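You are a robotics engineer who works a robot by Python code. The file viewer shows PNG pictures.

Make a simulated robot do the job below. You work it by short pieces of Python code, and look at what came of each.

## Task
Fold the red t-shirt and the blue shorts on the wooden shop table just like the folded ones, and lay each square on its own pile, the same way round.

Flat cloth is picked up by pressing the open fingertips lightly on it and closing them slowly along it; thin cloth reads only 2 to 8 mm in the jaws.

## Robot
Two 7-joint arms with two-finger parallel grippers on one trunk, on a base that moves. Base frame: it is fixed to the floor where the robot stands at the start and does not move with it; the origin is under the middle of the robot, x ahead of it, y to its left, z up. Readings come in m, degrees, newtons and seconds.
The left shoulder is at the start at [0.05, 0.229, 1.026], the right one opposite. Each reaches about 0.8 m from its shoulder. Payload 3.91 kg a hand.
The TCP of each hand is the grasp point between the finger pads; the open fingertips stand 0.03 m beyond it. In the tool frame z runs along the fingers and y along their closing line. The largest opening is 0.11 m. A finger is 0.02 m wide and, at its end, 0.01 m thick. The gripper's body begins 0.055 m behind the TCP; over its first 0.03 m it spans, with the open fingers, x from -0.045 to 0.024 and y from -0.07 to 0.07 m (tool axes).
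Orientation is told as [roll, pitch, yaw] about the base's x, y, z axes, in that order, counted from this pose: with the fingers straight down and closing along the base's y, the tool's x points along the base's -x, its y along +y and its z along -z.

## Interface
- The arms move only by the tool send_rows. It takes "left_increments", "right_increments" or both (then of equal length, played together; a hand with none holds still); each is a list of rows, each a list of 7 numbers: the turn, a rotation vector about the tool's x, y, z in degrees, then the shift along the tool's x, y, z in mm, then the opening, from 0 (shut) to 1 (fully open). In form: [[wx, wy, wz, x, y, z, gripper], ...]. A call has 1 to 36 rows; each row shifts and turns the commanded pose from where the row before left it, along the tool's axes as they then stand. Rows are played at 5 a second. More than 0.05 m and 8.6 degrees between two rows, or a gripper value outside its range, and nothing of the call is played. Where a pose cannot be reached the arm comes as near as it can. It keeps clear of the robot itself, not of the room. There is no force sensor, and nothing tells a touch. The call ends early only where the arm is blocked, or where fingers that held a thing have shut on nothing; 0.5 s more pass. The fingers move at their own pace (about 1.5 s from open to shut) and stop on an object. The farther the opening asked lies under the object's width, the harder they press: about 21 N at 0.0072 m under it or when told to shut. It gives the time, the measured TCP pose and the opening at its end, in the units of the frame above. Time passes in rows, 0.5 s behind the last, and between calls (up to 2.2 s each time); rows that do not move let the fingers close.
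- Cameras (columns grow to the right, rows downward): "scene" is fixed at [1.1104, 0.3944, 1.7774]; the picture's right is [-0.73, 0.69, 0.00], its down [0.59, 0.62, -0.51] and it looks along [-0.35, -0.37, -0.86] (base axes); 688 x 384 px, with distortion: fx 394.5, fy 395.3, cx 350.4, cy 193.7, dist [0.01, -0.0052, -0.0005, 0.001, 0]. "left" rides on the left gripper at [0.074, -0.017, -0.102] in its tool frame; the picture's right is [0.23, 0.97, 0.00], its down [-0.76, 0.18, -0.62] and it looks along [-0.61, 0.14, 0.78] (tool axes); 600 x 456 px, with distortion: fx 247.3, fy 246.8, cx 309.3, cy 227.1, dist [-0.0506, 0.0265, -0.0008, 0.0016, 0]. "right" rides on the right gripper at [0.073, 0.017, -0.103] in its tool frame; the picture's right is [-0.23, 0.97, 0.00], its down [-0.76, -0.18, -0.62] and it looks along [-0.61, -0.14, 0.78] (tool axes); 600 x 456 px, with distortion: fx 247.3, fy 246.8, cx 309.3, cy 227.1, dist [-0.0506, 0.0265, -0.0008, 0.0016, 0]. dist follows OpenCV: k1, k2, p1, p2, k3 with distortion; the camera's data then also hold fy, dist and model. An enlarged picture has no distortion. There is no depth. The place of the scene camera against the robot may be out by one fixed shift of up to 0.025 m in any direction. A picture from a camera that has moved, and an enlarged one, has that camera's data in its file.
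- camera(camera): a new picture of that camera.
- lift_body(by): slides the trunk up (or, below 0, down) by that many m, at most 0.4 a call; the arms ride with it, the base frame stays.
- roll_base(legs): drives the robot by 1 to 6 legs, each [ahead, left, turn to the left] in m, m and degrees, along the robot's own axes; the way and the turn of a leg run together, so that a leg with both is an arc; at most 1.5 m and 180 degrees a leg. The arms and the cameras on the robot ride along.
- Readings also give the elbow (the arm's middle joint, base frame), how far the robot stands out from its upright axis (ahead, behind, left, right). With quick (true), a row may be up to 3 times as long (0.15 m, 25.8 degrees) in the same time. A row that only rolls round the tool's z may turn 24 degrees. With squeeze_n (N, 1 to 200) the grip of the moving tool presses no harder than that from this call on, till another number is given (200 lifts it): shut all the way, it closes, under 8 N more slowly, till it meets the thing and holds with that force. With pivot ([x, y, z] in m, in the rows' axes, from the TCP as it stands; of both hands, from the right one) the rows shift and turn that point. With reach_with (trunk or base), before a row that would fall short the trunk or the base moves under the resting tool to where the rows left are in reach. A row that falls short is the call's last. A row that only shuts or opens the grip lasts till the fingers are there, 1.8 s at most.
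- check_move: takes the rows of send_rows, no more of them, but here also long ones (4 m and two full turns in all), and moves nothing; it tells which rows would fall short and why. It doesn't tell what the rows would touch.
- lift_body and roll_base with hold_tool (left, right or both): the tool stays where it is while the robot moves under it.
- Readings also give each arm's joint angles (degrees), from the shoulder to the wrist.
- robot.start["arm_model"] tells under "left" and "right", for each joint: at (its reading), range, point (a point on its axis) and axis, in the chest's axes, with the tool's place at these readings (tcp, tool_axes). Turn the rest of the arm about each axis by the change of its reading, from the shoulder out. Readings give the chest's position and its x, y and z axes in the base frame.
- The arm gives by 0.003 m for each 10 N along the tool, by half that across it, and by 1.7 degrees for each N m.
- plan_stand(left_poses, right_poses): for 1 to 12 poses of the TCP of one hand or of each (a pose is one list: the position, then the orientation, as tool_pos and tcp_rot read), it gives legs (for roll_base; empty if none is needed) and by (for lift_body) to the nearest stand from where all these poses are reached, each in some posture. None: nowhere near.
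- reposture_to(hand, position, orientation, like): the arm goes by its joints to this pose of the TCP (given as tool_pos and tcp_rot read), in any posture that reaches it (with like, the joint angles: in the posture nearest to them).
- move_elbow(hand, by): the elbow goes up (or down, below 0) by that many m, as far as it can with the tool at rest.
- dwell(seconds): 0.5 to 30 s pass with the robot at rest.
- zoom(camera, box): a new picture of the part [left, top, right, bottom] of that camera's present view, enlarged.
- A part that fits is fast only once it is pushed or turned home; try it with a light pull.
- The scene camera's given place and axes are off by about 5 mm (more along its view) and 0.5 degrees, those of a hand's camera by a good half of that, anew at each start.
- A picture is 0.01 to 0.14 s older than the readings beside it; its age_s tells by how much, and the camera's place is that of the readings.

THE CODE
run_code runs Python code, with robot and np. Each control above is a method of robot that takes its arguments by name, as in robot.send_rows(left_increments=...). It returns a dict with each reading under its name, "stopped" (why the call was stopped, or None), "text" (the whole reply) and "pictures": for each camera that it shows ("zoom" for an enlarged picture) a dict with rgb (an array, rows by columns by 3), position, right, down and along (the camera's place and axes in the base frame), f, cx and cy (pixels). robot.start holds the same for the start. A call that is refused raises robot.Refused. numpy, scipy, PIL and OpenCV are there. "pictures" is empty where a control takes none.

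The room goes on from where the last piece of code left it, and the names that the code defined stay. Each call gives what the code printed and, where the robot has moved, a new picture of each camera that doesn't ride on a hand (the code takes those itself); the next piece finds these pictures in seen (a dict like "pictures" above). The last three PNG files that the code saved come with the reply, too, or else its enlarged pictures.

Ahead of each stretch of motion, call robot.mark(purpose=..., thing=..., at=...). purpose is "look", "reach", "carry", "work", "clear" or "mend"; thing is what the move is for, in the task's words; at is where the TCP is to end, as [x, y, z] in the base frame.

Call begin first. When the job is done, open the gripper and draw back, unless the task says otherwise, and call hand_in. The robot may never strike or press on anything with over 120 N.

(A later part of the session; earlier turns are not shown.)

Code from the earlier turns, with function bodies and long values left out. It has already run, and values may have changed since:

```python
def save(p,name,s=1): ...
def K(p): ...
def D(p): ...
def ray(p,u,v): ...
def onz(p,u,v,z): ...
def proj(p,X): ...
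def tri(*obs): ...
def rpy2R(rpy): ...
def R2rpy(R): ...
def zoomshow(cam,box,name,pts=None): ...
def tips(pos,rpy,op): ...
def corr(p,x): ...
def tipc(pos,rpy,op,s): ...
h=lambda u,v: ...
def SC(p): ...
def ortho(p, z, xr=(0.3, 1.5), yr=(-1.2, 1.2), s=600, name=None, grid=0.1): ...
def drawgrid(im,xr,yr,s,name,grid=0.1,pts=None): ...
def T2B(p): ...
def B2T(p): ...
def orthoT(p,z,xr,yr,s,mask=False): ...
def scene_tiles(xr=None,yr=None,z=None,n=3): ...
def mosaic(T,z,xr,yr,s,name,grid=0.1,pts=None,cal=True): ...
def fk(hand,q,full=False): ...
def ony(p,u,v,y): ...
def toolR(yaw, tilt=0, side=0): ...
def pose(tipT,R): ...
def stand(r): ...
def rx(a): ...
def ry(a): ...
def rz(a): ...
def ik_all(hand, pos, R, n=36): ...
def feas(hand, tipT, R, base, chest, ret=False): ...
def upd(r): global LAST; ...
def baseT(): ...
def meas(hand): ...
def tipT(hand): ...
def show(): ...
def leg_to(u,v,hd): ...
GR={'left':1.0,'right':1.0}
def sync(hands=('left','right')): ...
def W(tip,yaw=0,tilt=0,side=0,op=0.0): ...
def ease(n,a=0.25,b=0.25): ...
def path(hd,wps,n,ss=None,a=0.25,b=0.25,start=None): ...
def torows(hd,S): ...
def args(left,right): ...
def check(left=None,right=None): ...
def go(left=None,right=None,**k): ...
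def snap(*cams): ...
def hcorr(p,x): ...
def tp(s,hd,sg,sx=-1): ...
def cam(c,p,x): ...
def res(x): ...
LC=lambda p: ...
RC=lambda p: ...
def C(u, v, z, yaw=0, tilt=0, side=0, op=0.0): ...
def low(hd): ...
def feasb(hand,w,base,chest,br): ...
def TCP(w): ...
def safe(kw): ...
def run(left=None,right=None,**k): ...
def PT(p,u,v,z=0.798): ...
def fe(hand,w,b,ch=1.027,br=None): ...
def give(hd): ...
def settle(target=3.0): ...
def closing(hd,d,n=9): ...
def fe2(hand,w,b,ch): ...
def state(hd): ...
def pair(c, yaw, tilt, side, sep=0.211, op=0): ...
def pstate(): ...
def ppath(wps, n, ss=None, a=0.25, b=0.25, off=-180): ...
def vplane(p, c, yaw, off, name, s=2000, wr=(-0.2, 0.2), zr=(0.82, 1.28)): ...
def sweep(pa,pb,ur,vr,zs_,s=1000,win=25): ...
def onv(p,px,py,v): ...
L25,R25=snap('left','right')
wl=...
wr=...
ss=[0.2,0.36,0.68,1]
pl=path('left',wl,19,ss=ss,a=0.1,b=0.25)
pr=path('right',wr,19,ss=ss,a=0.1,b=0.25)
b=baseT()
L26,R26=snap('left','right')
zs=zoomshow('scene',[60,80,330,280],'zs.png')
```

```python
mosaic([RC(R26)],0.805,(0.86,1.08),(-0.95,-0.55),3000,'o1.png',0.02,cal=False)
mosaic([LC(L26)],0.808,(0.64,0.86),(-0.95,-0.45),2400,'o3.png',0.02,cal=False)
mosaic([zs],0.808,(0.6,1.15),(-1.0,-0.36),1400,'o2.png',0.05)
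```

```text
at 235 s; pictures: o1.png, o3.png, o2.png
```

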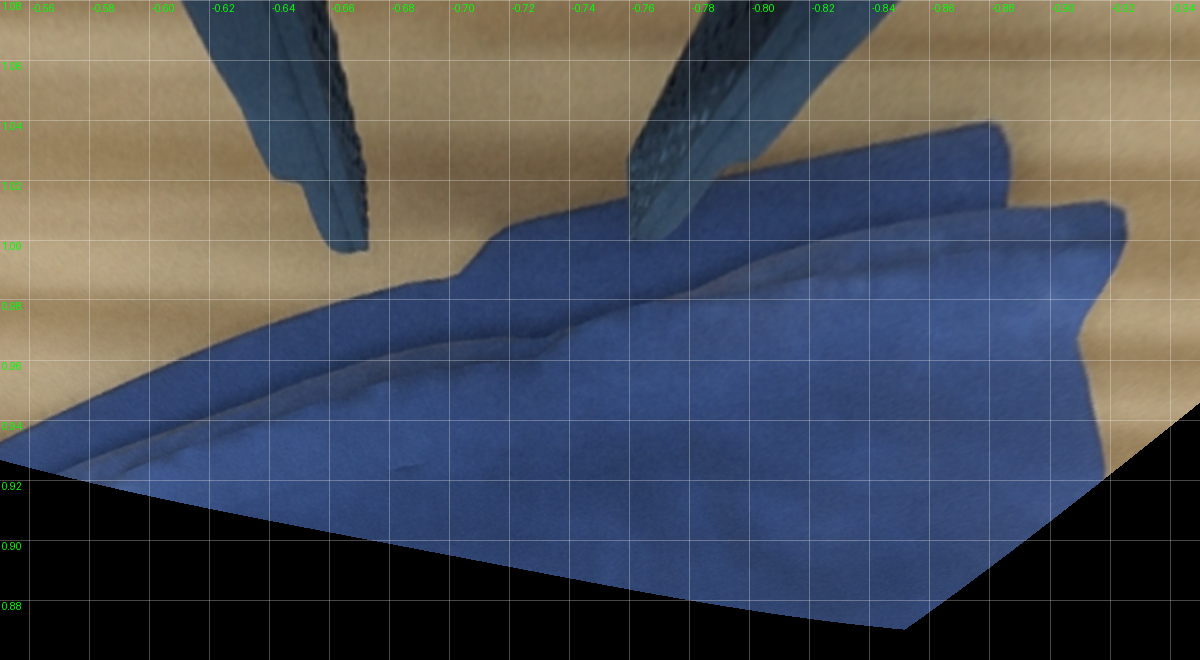

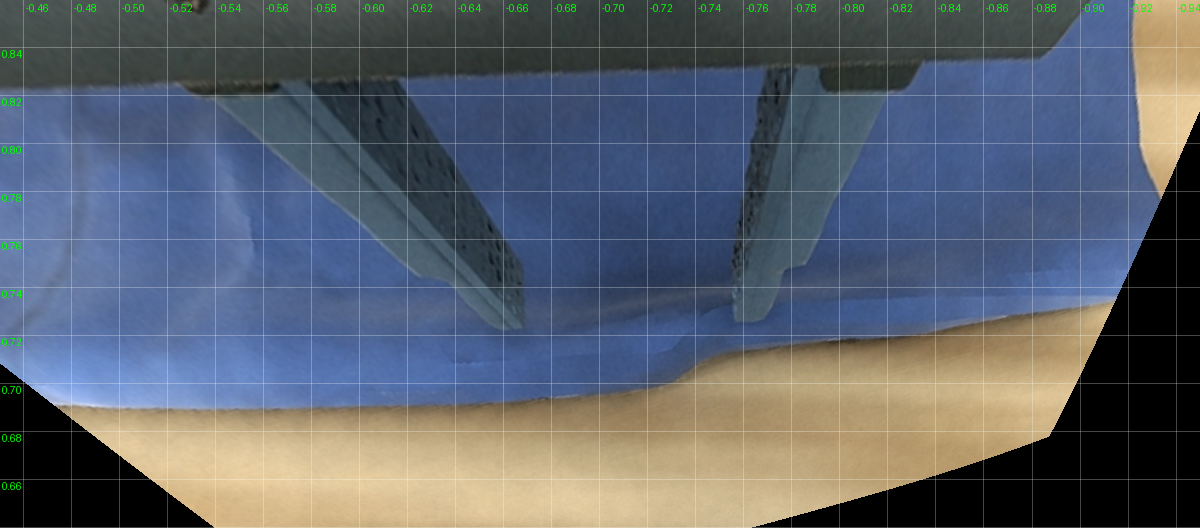

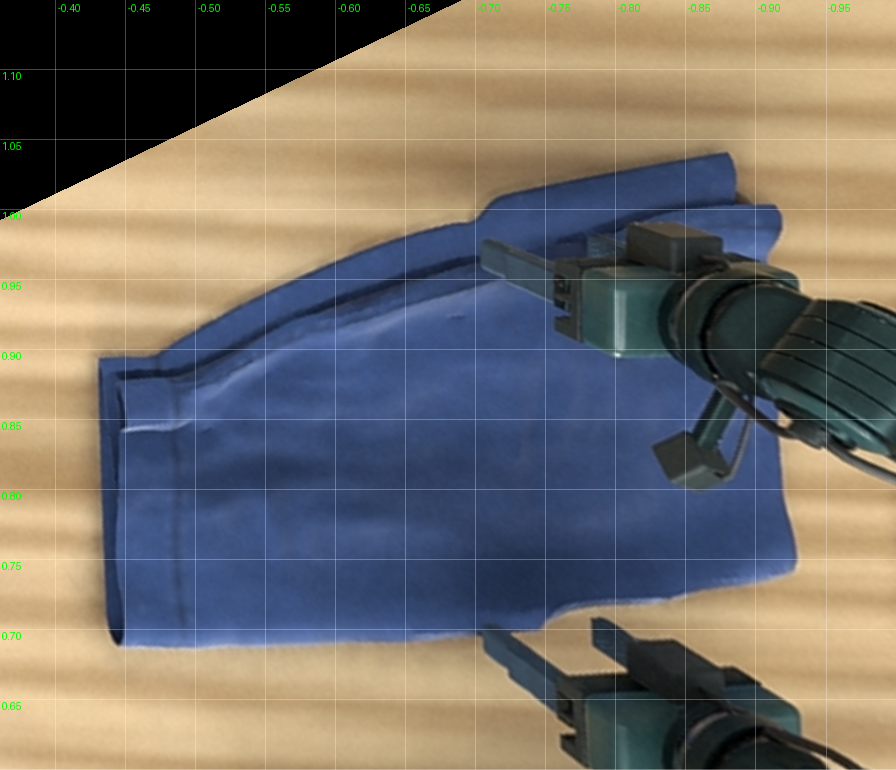

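```python
l=W([0.727,-0.714,0.7965],2,0,0,0.06);r=W([0.978,-0.707,0.796],7,2,0,0.06)
robot.mark(purpose='reach',thing='blue shorts',at=[float(x) for x in TCP(l)])
run(path('left',[l],6,b=0.6),path('right',[r],6,b=0.6));print(give('left'),give('right'))
L27,R27=snap('left','right')
zs=zoomshow('scene',[120,170,220,250],'zs.png')
```

```text
left_increments 6 max deg 0.0 mm 13.1
right_increments 6 max deg 1.2 mm 13.7
every row is in reach
t 237.1 stopped None base [ 0.4   -0.71   5.141] chest [0.6192, -0.5319, 1.2035] out [0.62, 0.3, 0.31, 0.3]
  left tip [ 0.726  -0.7154  0.8014] yaw/tilt/side [ 1.9  0.3 -0.3] open 0.0595 q [73.5, 8.3, -107.7, 100.6, 69.3, -73.8, 94.5] el [ 0.72 -0.43  1.11]
  right tip [ 0.9791 -0.7071  0.8011] yaw/tilt/side [ 6.9  2.1 -0.3] open 0.0595 q [78.7, 1.6, -111.5, 43.5, -83.6, 65.5, -138.6] el [ 0.77 -0.9   1.14]
   left meas-cmd mm [-1.1 -1.3  4.9]
   right meas-cmd mm [1.1 0.1 5.1]
4.9000000000000155 5.118275189427091
at 238 s; pictures: scene, l.png, r.png, zs.png
```

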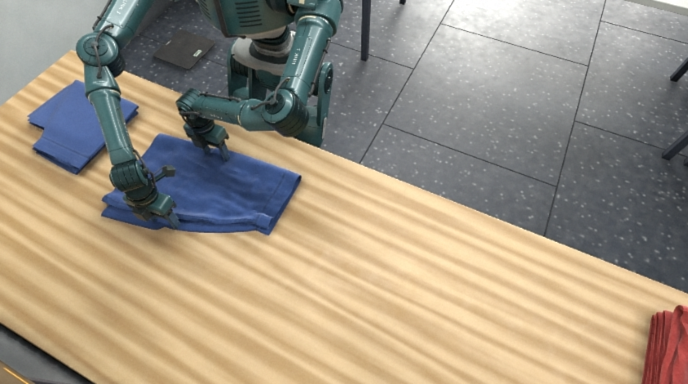

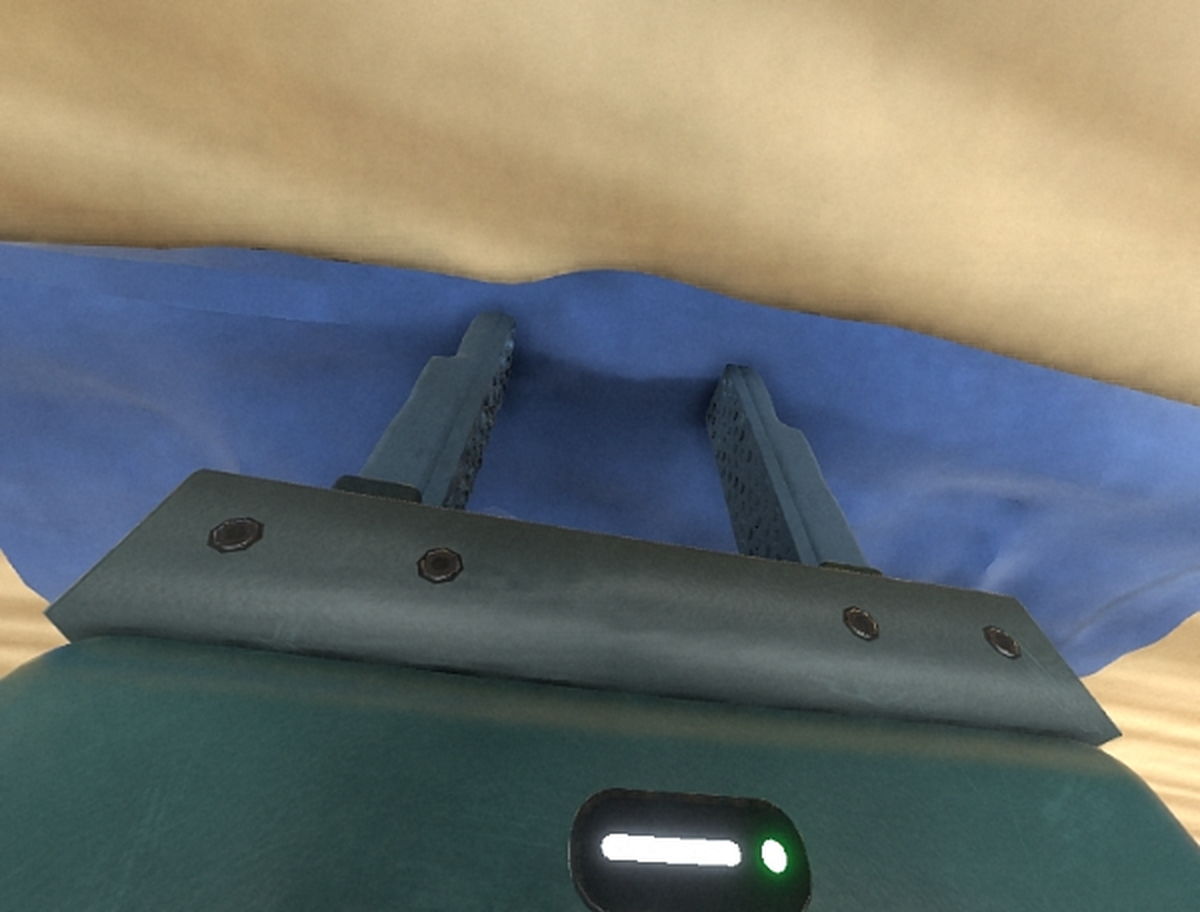

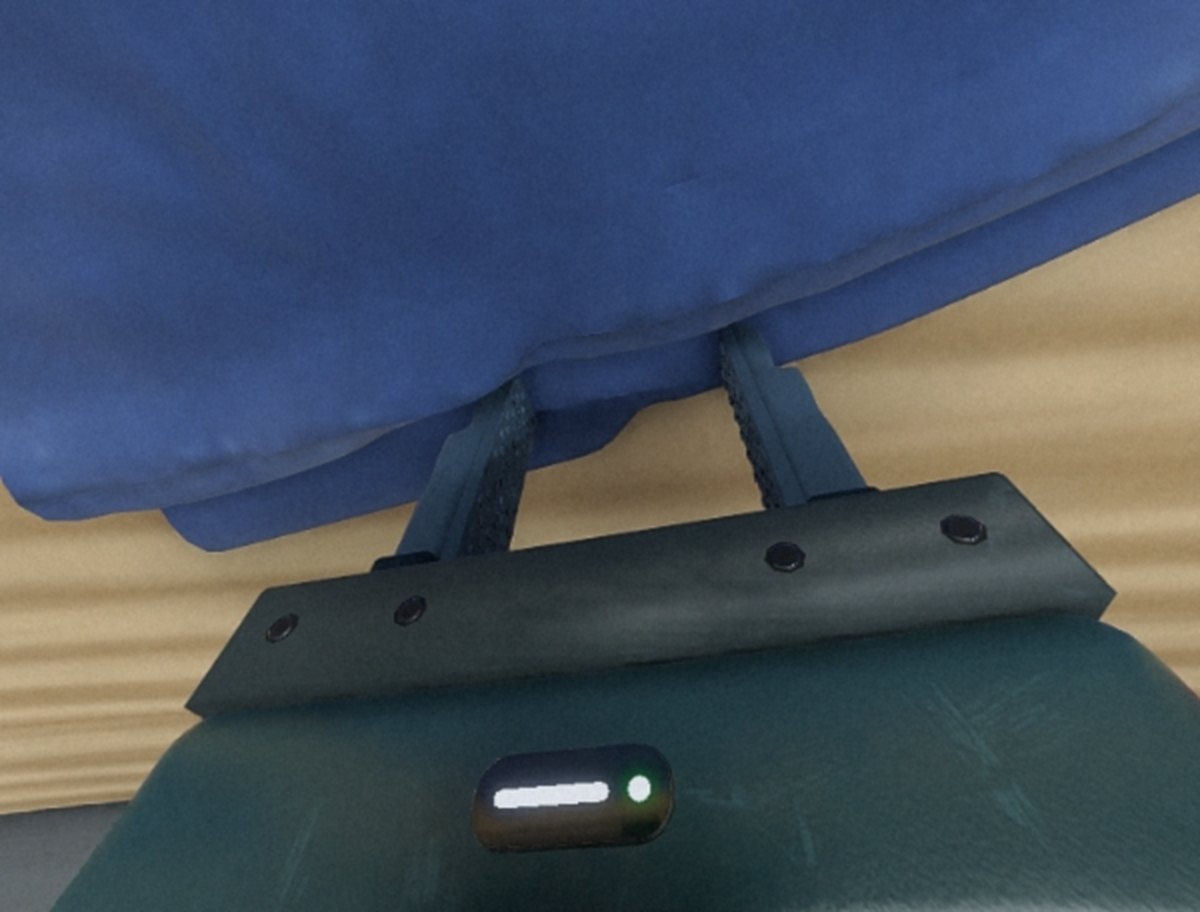

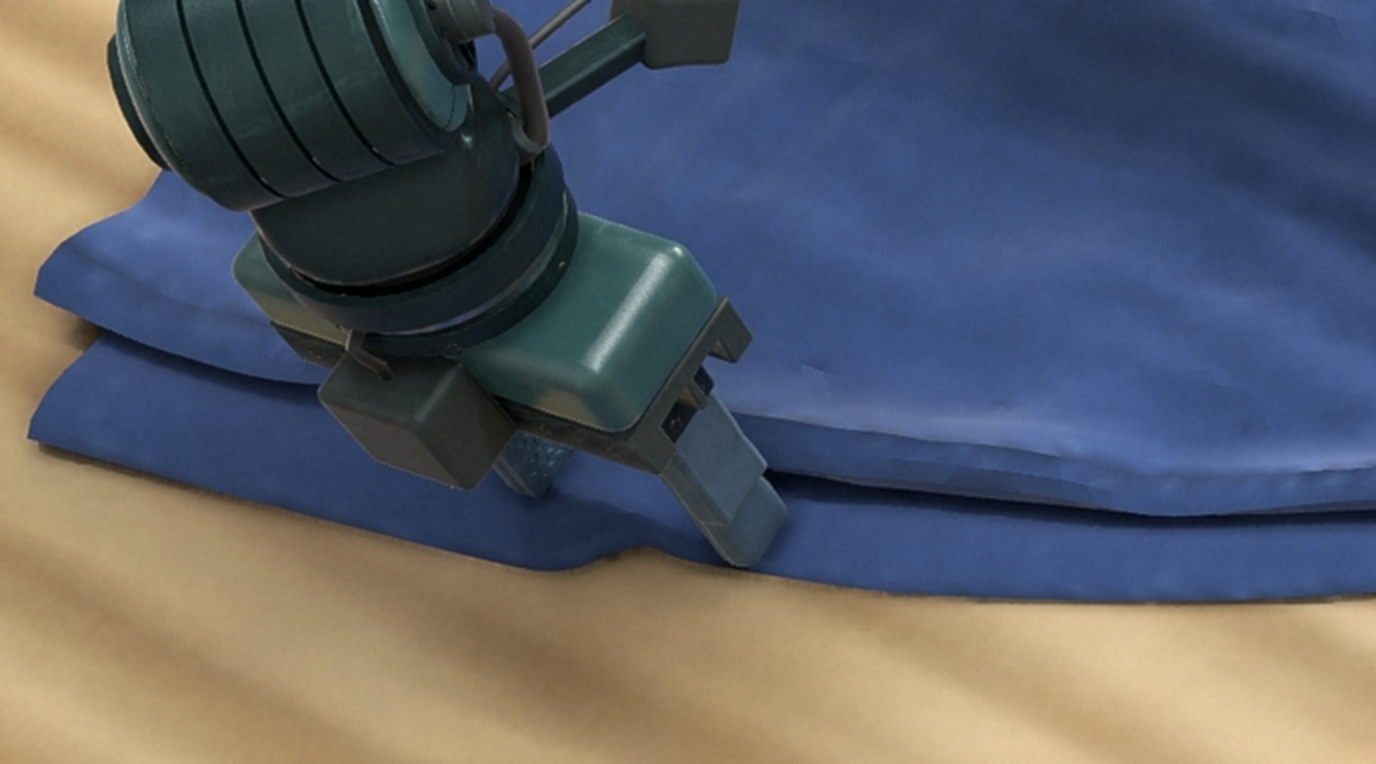

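```python
run(closing('left',np.array([-0.002,0,0.0015]),10),closing('right',np.array([-0.003,0,0.0015]),10));print(give('left'),give('right'))
L28,R28=snap('left','right')
zs=zoomshow('scene',[80,110,310,260],'zs.png')
```

```text
left_increments 11 max deg 0.0 mm 0.3
right_increments 11 max deg 0.0 mm 0.3
every row is in reach
t 240.0 stopped stopped in row 6 (left hand): the held thing left the tool; the commanded pose is now the measured one base [ 0.4   -0.71   5.141] chest [0.62, -0.5315, 1.2031] out [0.62, 0.3, 0.31, 0.3]
  left tip [ 0.7263 -0.7152  0.8029] yaw/tilt/side [2.  0.4 0. ] open 0.0229 q [73.7, 8.2, -107.6, 100.8, 69.3, -74.4, 94.9] el [ 0.72 -0.43  1.11]
  right tip [ 0.9773 -0.7069  0.8016] yaw/tilt/side [ 6.9  2.2 -0.1] open 0.0224 q [79.1, 2.3, -111.6, 45.4, -83.9, 65.2, -137.5] el [ 0.77 -0.9   1.14]
   left meas-cmd mm [ 1.1 -1.2  4.9]
   right meas-cmd mm [2.2 0.1 4.1]
time: 240.0
left_tool_pos: [0.9281, -0.4212, 0.8329]
left_tcp_rot: [0.0, -0.4, 22.2]
left_opening: 0.0229
left_joint angles: [73.7, 8.2, -107.6, 100.8, 69.3, -74.4, 94.9]
left_elbow: [0.8229, -0.153, 1.11]
right_tool_pos: [1.16, -0.3273, 0.8316]
right_tcp_rot: [-0.1, -2.2, 27.1]
right_opening: 0.0224
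right_joint angles: [79.1, 2.3, -111.6, 45.4, -83.9, 65.2, -137.5]
right_elbow: [1.0351, -0.5809, 1.1369]
left joints allow a turn about the tool's z of: [270.0, -120.0]
right joints allow a turn about the tool's z of: [310.0, -30.0]
trunk travel left (down, up): [-0.423, 0.08]
robot x, y, heading: [0.6206, -0.529, 25.3]
stands out: [0.62, 0.3, 0.31, 0.3]
chest position: [0.62, -0.5315, 1.2031]
chest axes: [[0.9033, 0.4289, 0.0005], [-0.4289, 0.9033, 0.0], [-0.0004, -0.0002, 1.0]]
stopped in row 6 (left hand): the held thing left the tool; the commanded pose is now the measured one
4.9000000000000155 4.118275189427201
at 240 s; pictures: scene, l.png, r.png, zs.png
```

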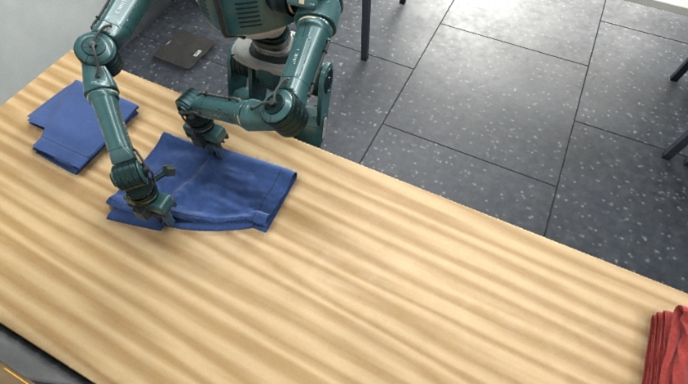

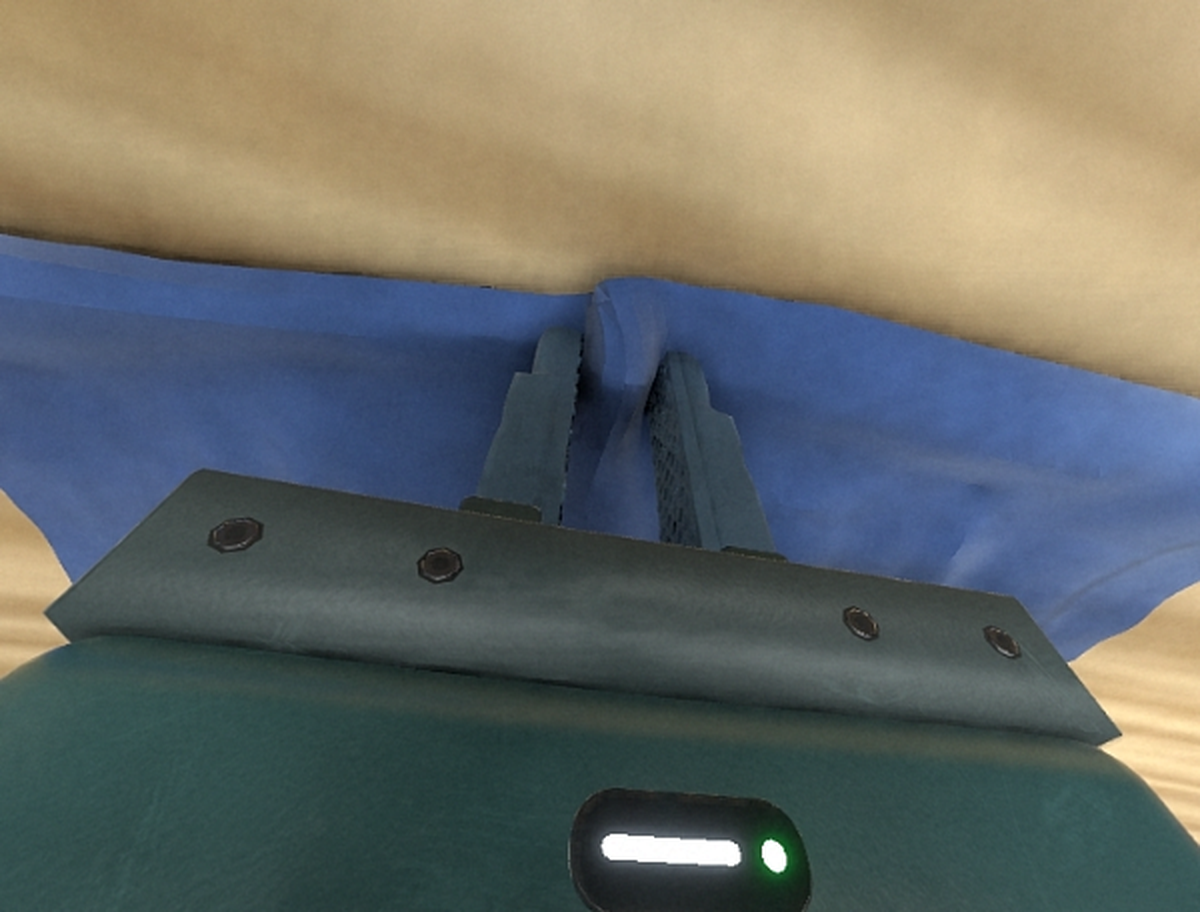

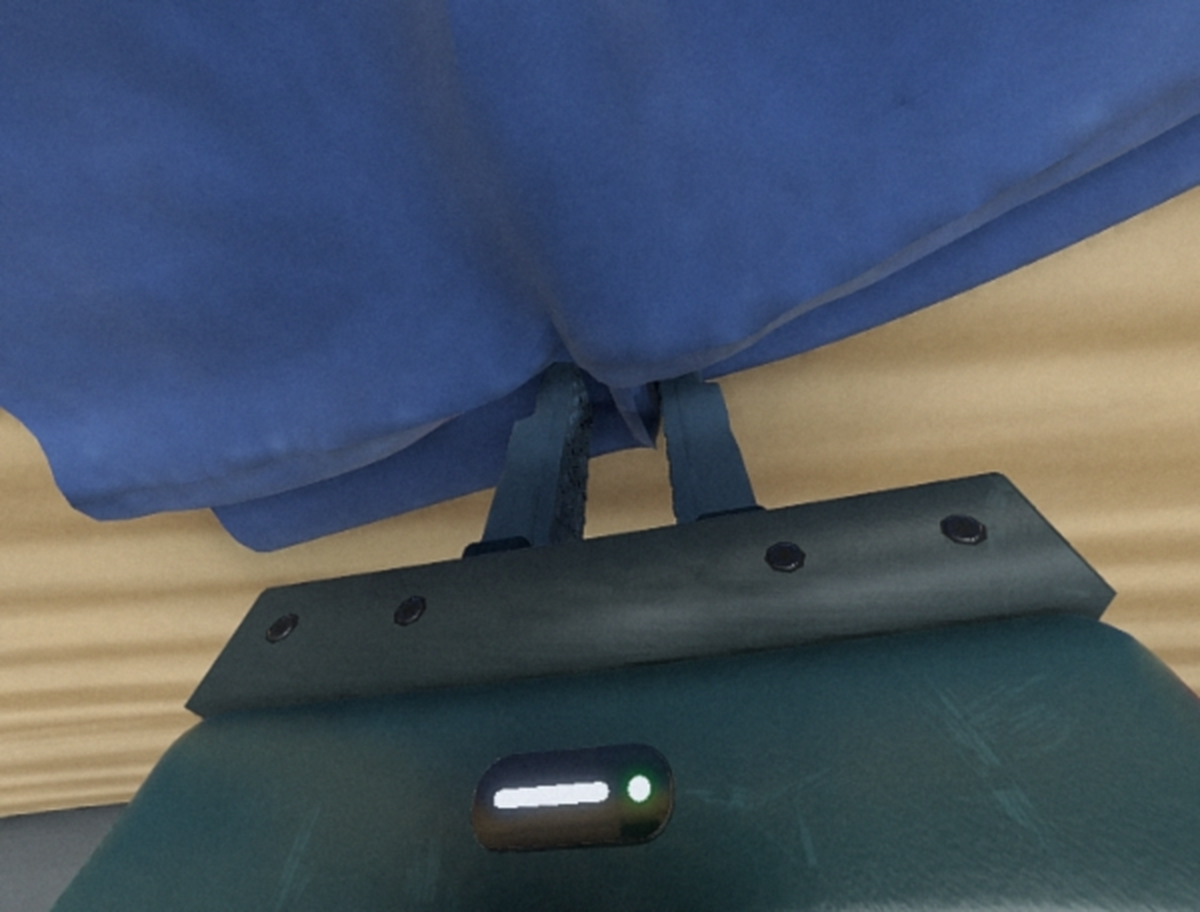

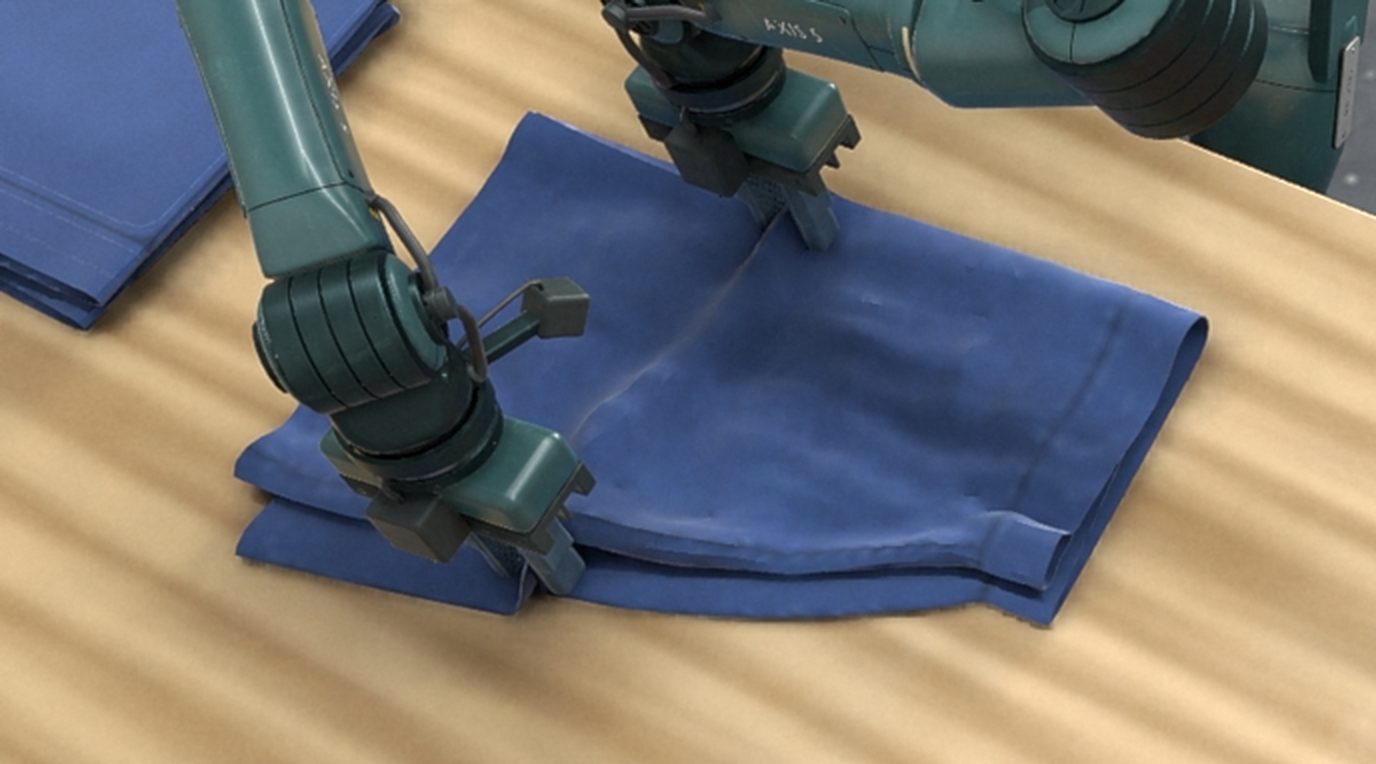

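```python
sync();GR['left']=0.0229/0.11;GR['right']=0.0224/0.11
def fin(hd,d):
    s=state(hd).copy();a=s.copy();a[:3]+=np.array(d)*0.9;a[6]=0.018;b=s.copy();b[:3]+=d;b[6]=0
    p=path(hd,[a,b],6,ss=[0.3,1],a=0,b=0);return np.r_[p,p[-1:]]
run(fin('left',[0,0,-0.0035]),fin('right',[-0.001,0,-0.0035]));print(give('left'),give('right'))
L28,R28=snap('left','right')
zs=zoomshow('scene',[80,110,310,260],'zs.png')
```

```text
left_increments 7 max deg 0.0 mm 2.2
right_increments 7 max deg 0.0 mm 2.3
every row is in reach
t 247.2 stopped None base [ 0.4   -0.71   5.141] chest [0.6195, -0.5316, 1.2031] out [0.62, 0.3, 0.31, 0.3]
  left tip [ 0.7274 -0.7159  0.8023] yaw/tilt/side [ 2.   0.4 -0.2] open 0.0083 q [73.5, 8.2, -107.5, 100.5, 69.2, -74.1, 94.6] el [ 0.72 -0.43  1.11]
  right tip [ 0.9774 -0.7063  0.8012] yaw/tilt/side [ 7.   2.3 -0.1] open 0.0078 q [78.9, 2.1, -111.6, 44.8, -83.9, 65.2, -137.8] el [ 0.77 -0.9   1.14]
   left meas-cmd mm [ 1.1 -0.5  2.9]
   right meas-cmd mm [1.  0.6 3.1]
2.9000000000000137 3.0999999999999917
at 247 s; pictures: scene, l.png, r.png, zs.png
```

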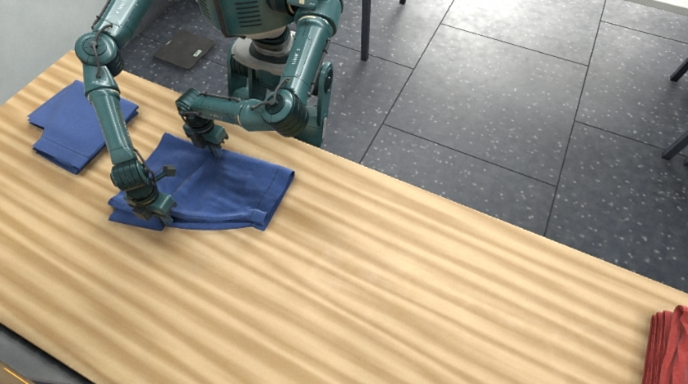

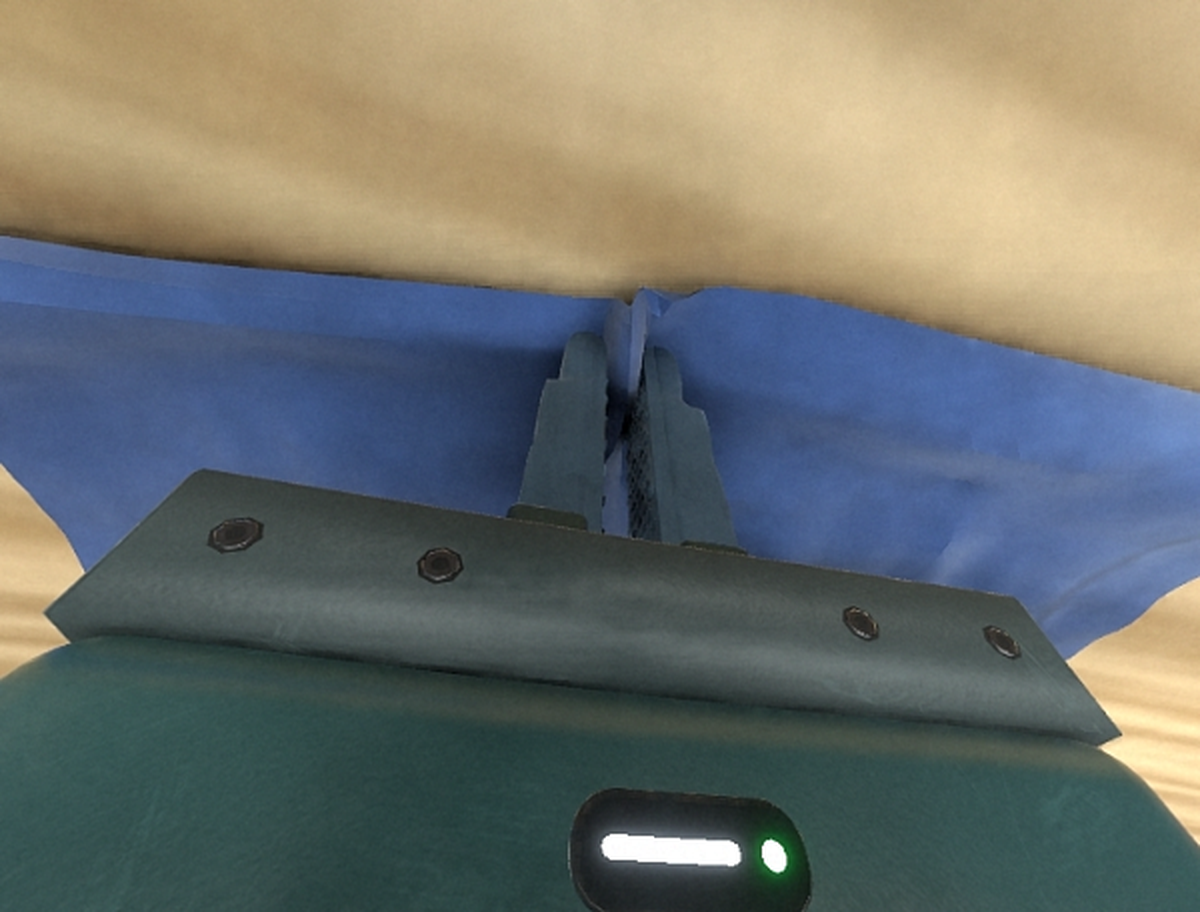

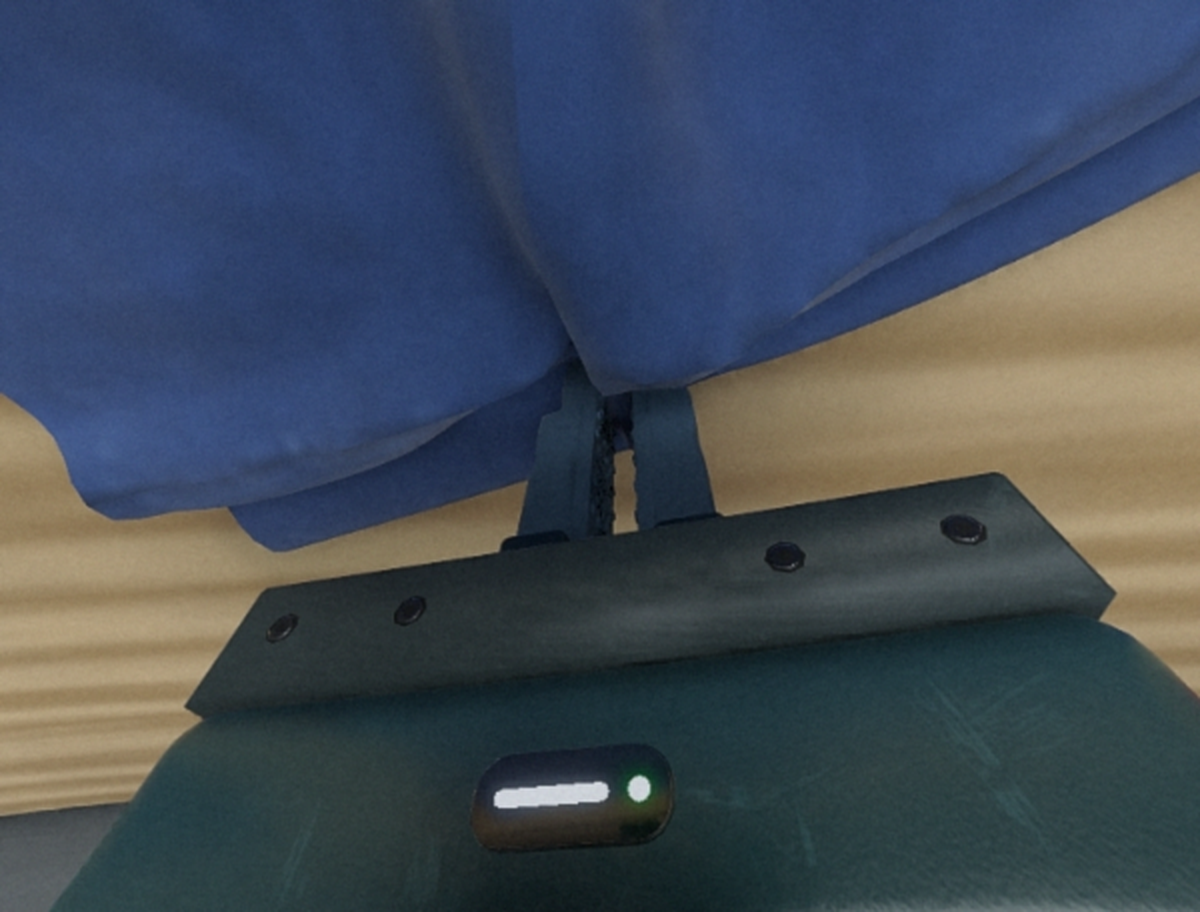

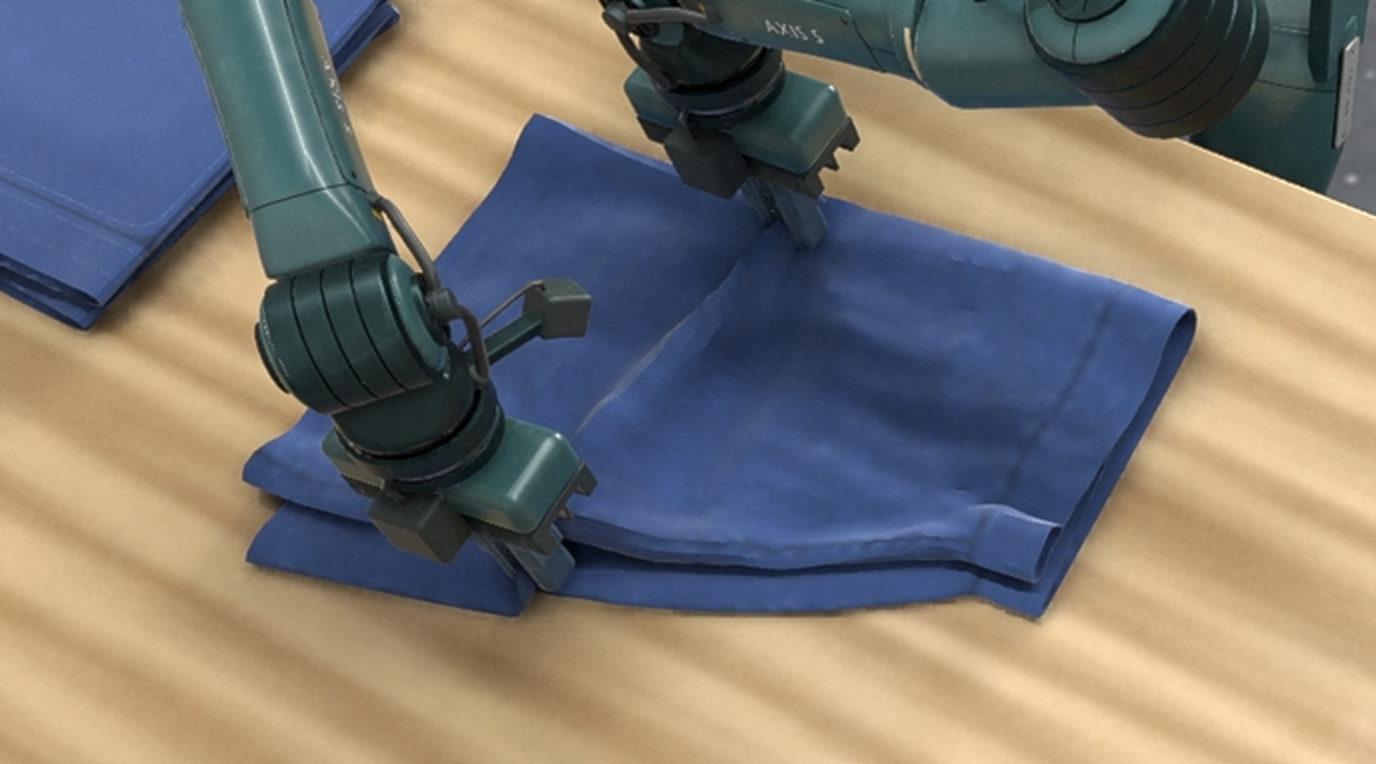

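```python
wl=[W([0.7262,-0.715,0.86],1,0,0,0),W([0.7255,-0.715,0.925],1,0,0,0)]
wr=[W([0.977,-0.7075,0.861],4,2,0,0),W([0.977,-0.7085,0.928],1.5,2,0,0)]
pl=path('left',wl,10);pr=path('right',wr,10)
robot.mark(purpose='carry',thing='blue shorts',at=[float(x) for x in TCP(wl[-1])])
run(pl,pr)
L29,R29=snap('left','right')
zs=zoomshow('scene',[80,90,310,250],'zs.png')
```

```text
left_increments 10 max deg 0.3 mm 15.9
right_increments 10 max deg 0.7 mm 16.4
every row is in reach
t 249.6 stopped None base [ 0.4   -0.71   5.141] chest [0.6206, -0.531, 1.2034] out [0.62, 0.3, 0.32, 0.33]
  left tip [ 0.7263 -0.7143  0.9235] yaw/tilt/side [ 1.2 -0.3  0.2] open 0.0081 q [84.8, 10.3, -96.4, 109.4, 83.1, -85.0, 95.7] el [ 0.73 -0.42  1.17]
  right tip [ 0.9778 -0.7084  0.9265] yaw/tilt/side [1.3 2.  0.1] open 0.0068 q [92.5, 8.3, -107.4, 58.4, -80.3, 75.6, -127.3] el [ 0.78 -0.93  1.21]
   left meas-cmd mm [ 1.   0.6 -1.5]
   right meas-cmd mm [ 0.8  0.1 -1.5]
at 250 s; pictures: scene, l.png, r.png, zs.png
```

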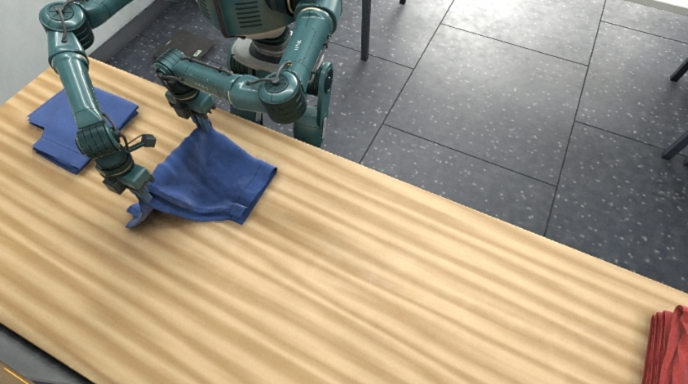

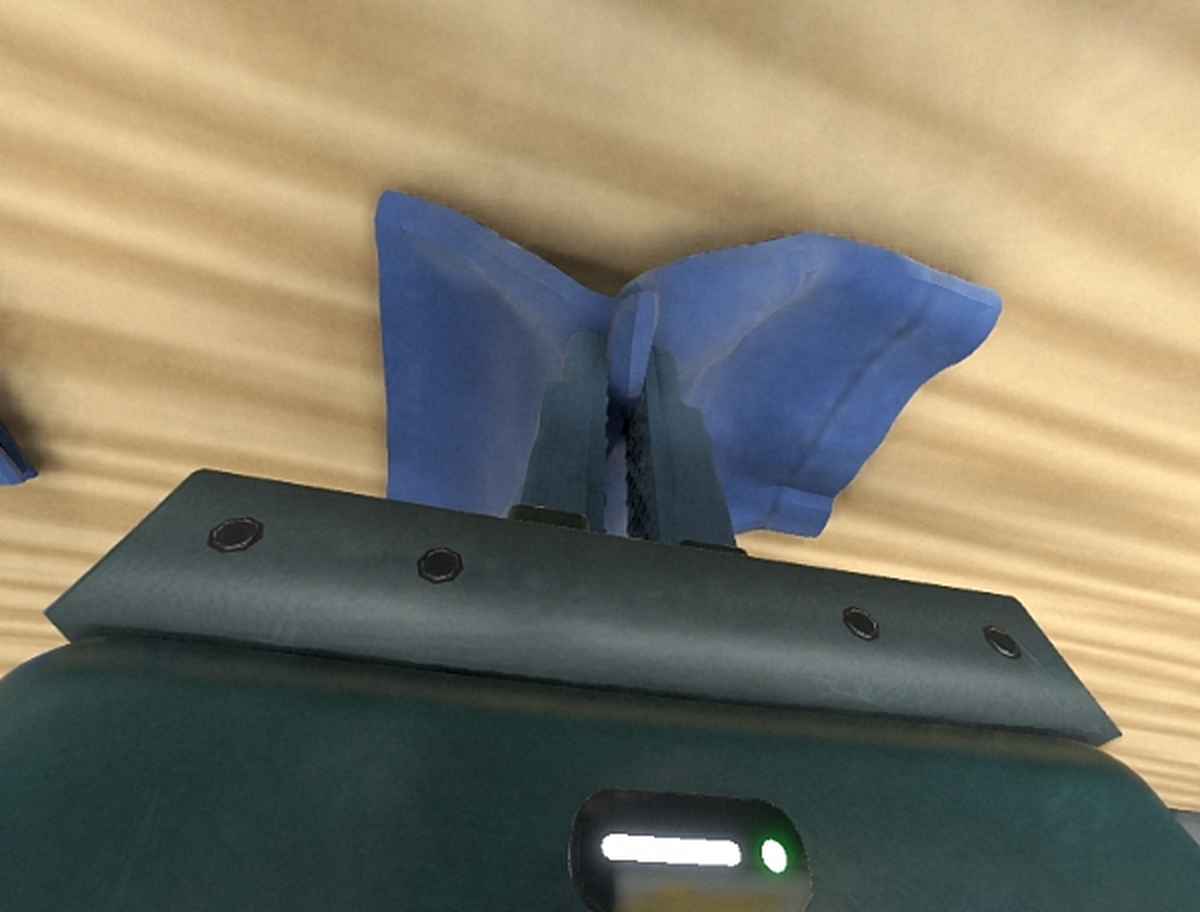

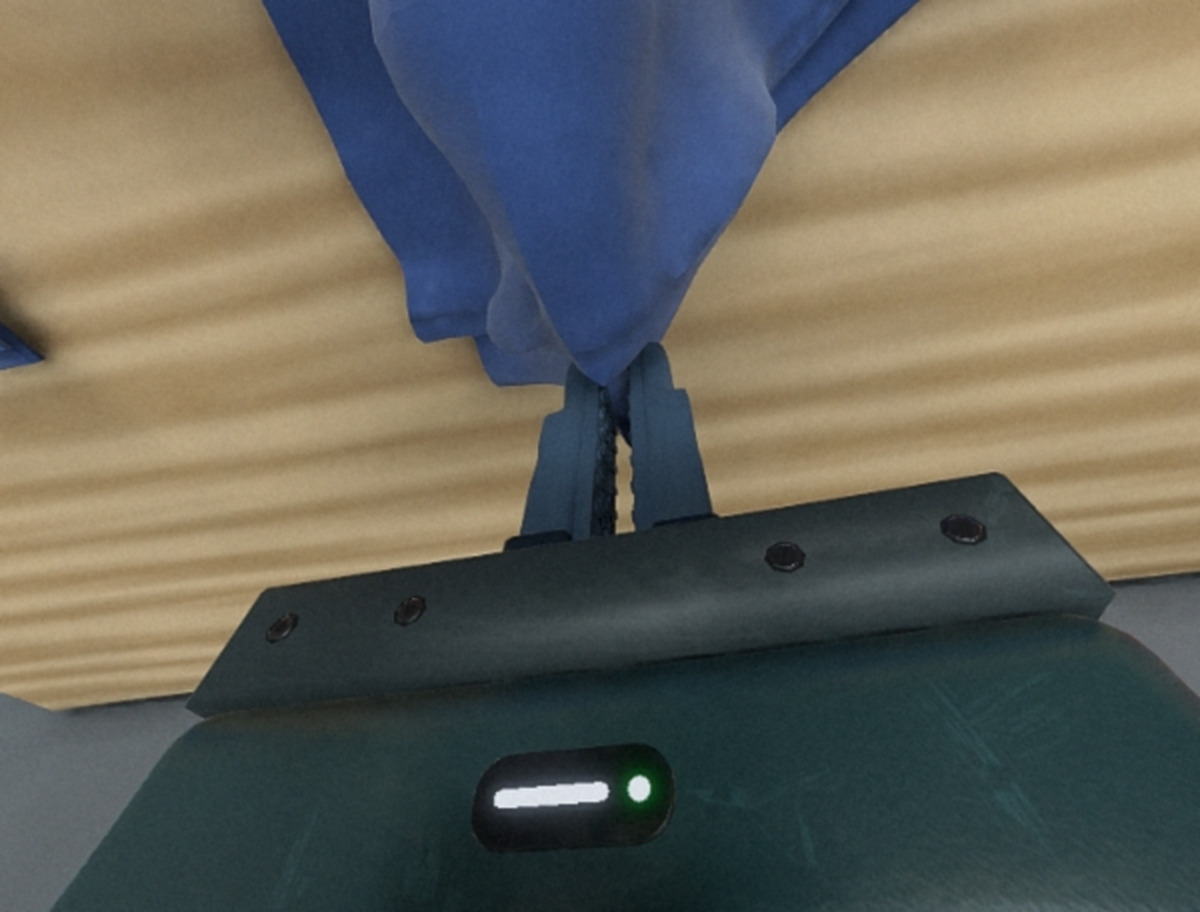

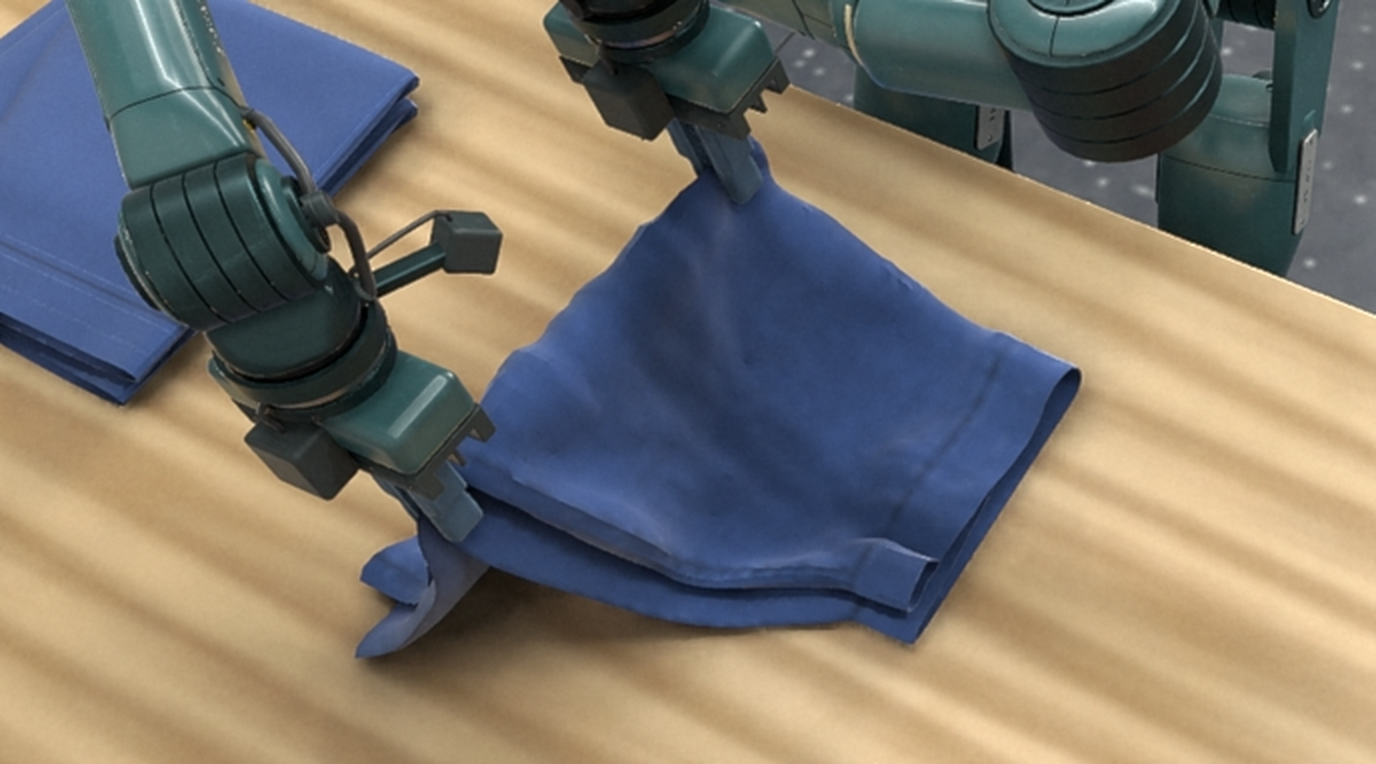

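```python
print(pstate())
wps=[(0.858,-0.708,1.03,-1,0,0,0.252,0),(0.90,-0.695,1.10,-27,0,8,0.252,0),(0.975,-0.68,1.125,-58,0,22,0.252,0),(1.05,-0.668,1.128,-85,0,35,0.252,0)]
pl,pr=ppath(wps,27,ss=[0.25,0.5,0.76,1],a=0.15,b=0.3)
b=baseT();print([ (fe('left',x,b,1.2),fe('right',y,b,1.2)) for x,y in zip(pl[::2],pr[::2])])
_=check(pl,pr)
```

```text
[ 8.51250000e-01 -7.11750000e-01  9.26500000e-01  1.25000000e+00
  1.00000000e+00 -4.96961669e-17  2.51583982e-01  0.00000000e+00]
[(31, 32), (31, 31), (33, 31), (34, 29), (34, 29), (35, 29), (32, 32), (30, 33), (31, 39), (31, 39), (36, 41), (37, 42), (43, 41), (45, 41)]
left_increments 27 max deg 6.1 mm 23.7
right_increments 27 max deg 6.1 mm 18.8
every row is in reach
at 250 s; pictures: scene
```

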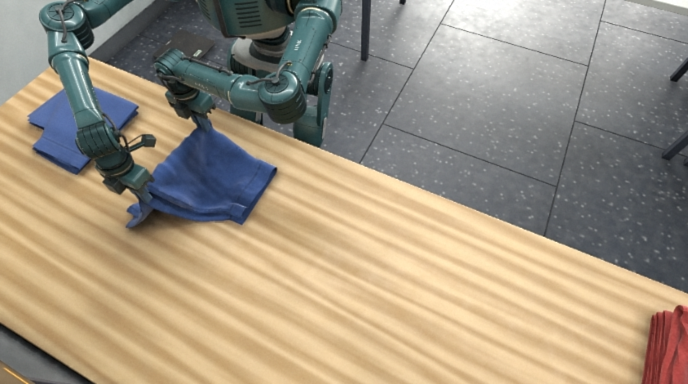

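```python
robot.mark(purpose='carry',thing='blue shorts',at=[float(x) for x in TCP(pl[-1])])
run(pl,pr)
L30,R30=snap('left','right')
zs=zoomshow('scene',[0,110,260,330],'zs.png')
```

```text
left_increments 27 max deg 6.1 mm 23.7
right_increments 27 max deg 6.1 mm 18.8
every row is in reach
t 255.7 stopped None base [ 0.4   -0.71   5.141] chest [0.6206, -0.5309, 1.2034] out [0.67, 0.3, 0.4, 0.42]
  left tip [ 1.0406 -0.5421  1.1241] yaw/tilt/side [-85.   -0.1  34.7] open 0.0075 q [104.8, 24.0, -94.5, 76.7, 74.7, -73.8, -34.6] el [ 0.7  -0.35  1.28]
  right tip [ 1.0613 -0.7934  1.1285] yaw/tilt/side [-84.8  -0.1  35. ] open 0.0062 q [115.8, 26.5, -111.1, 79.4, -93.9, 63.7, -34.6] el [ 0.74 -1.03  1.32]
   left meas-cmd mm [ 1.8  0.3 -2.3]
   right meas-cmd mm [ 0.3 -0.  -1. ]
at 257 s; pictures: scene, l.png, r.png, zs.png
```

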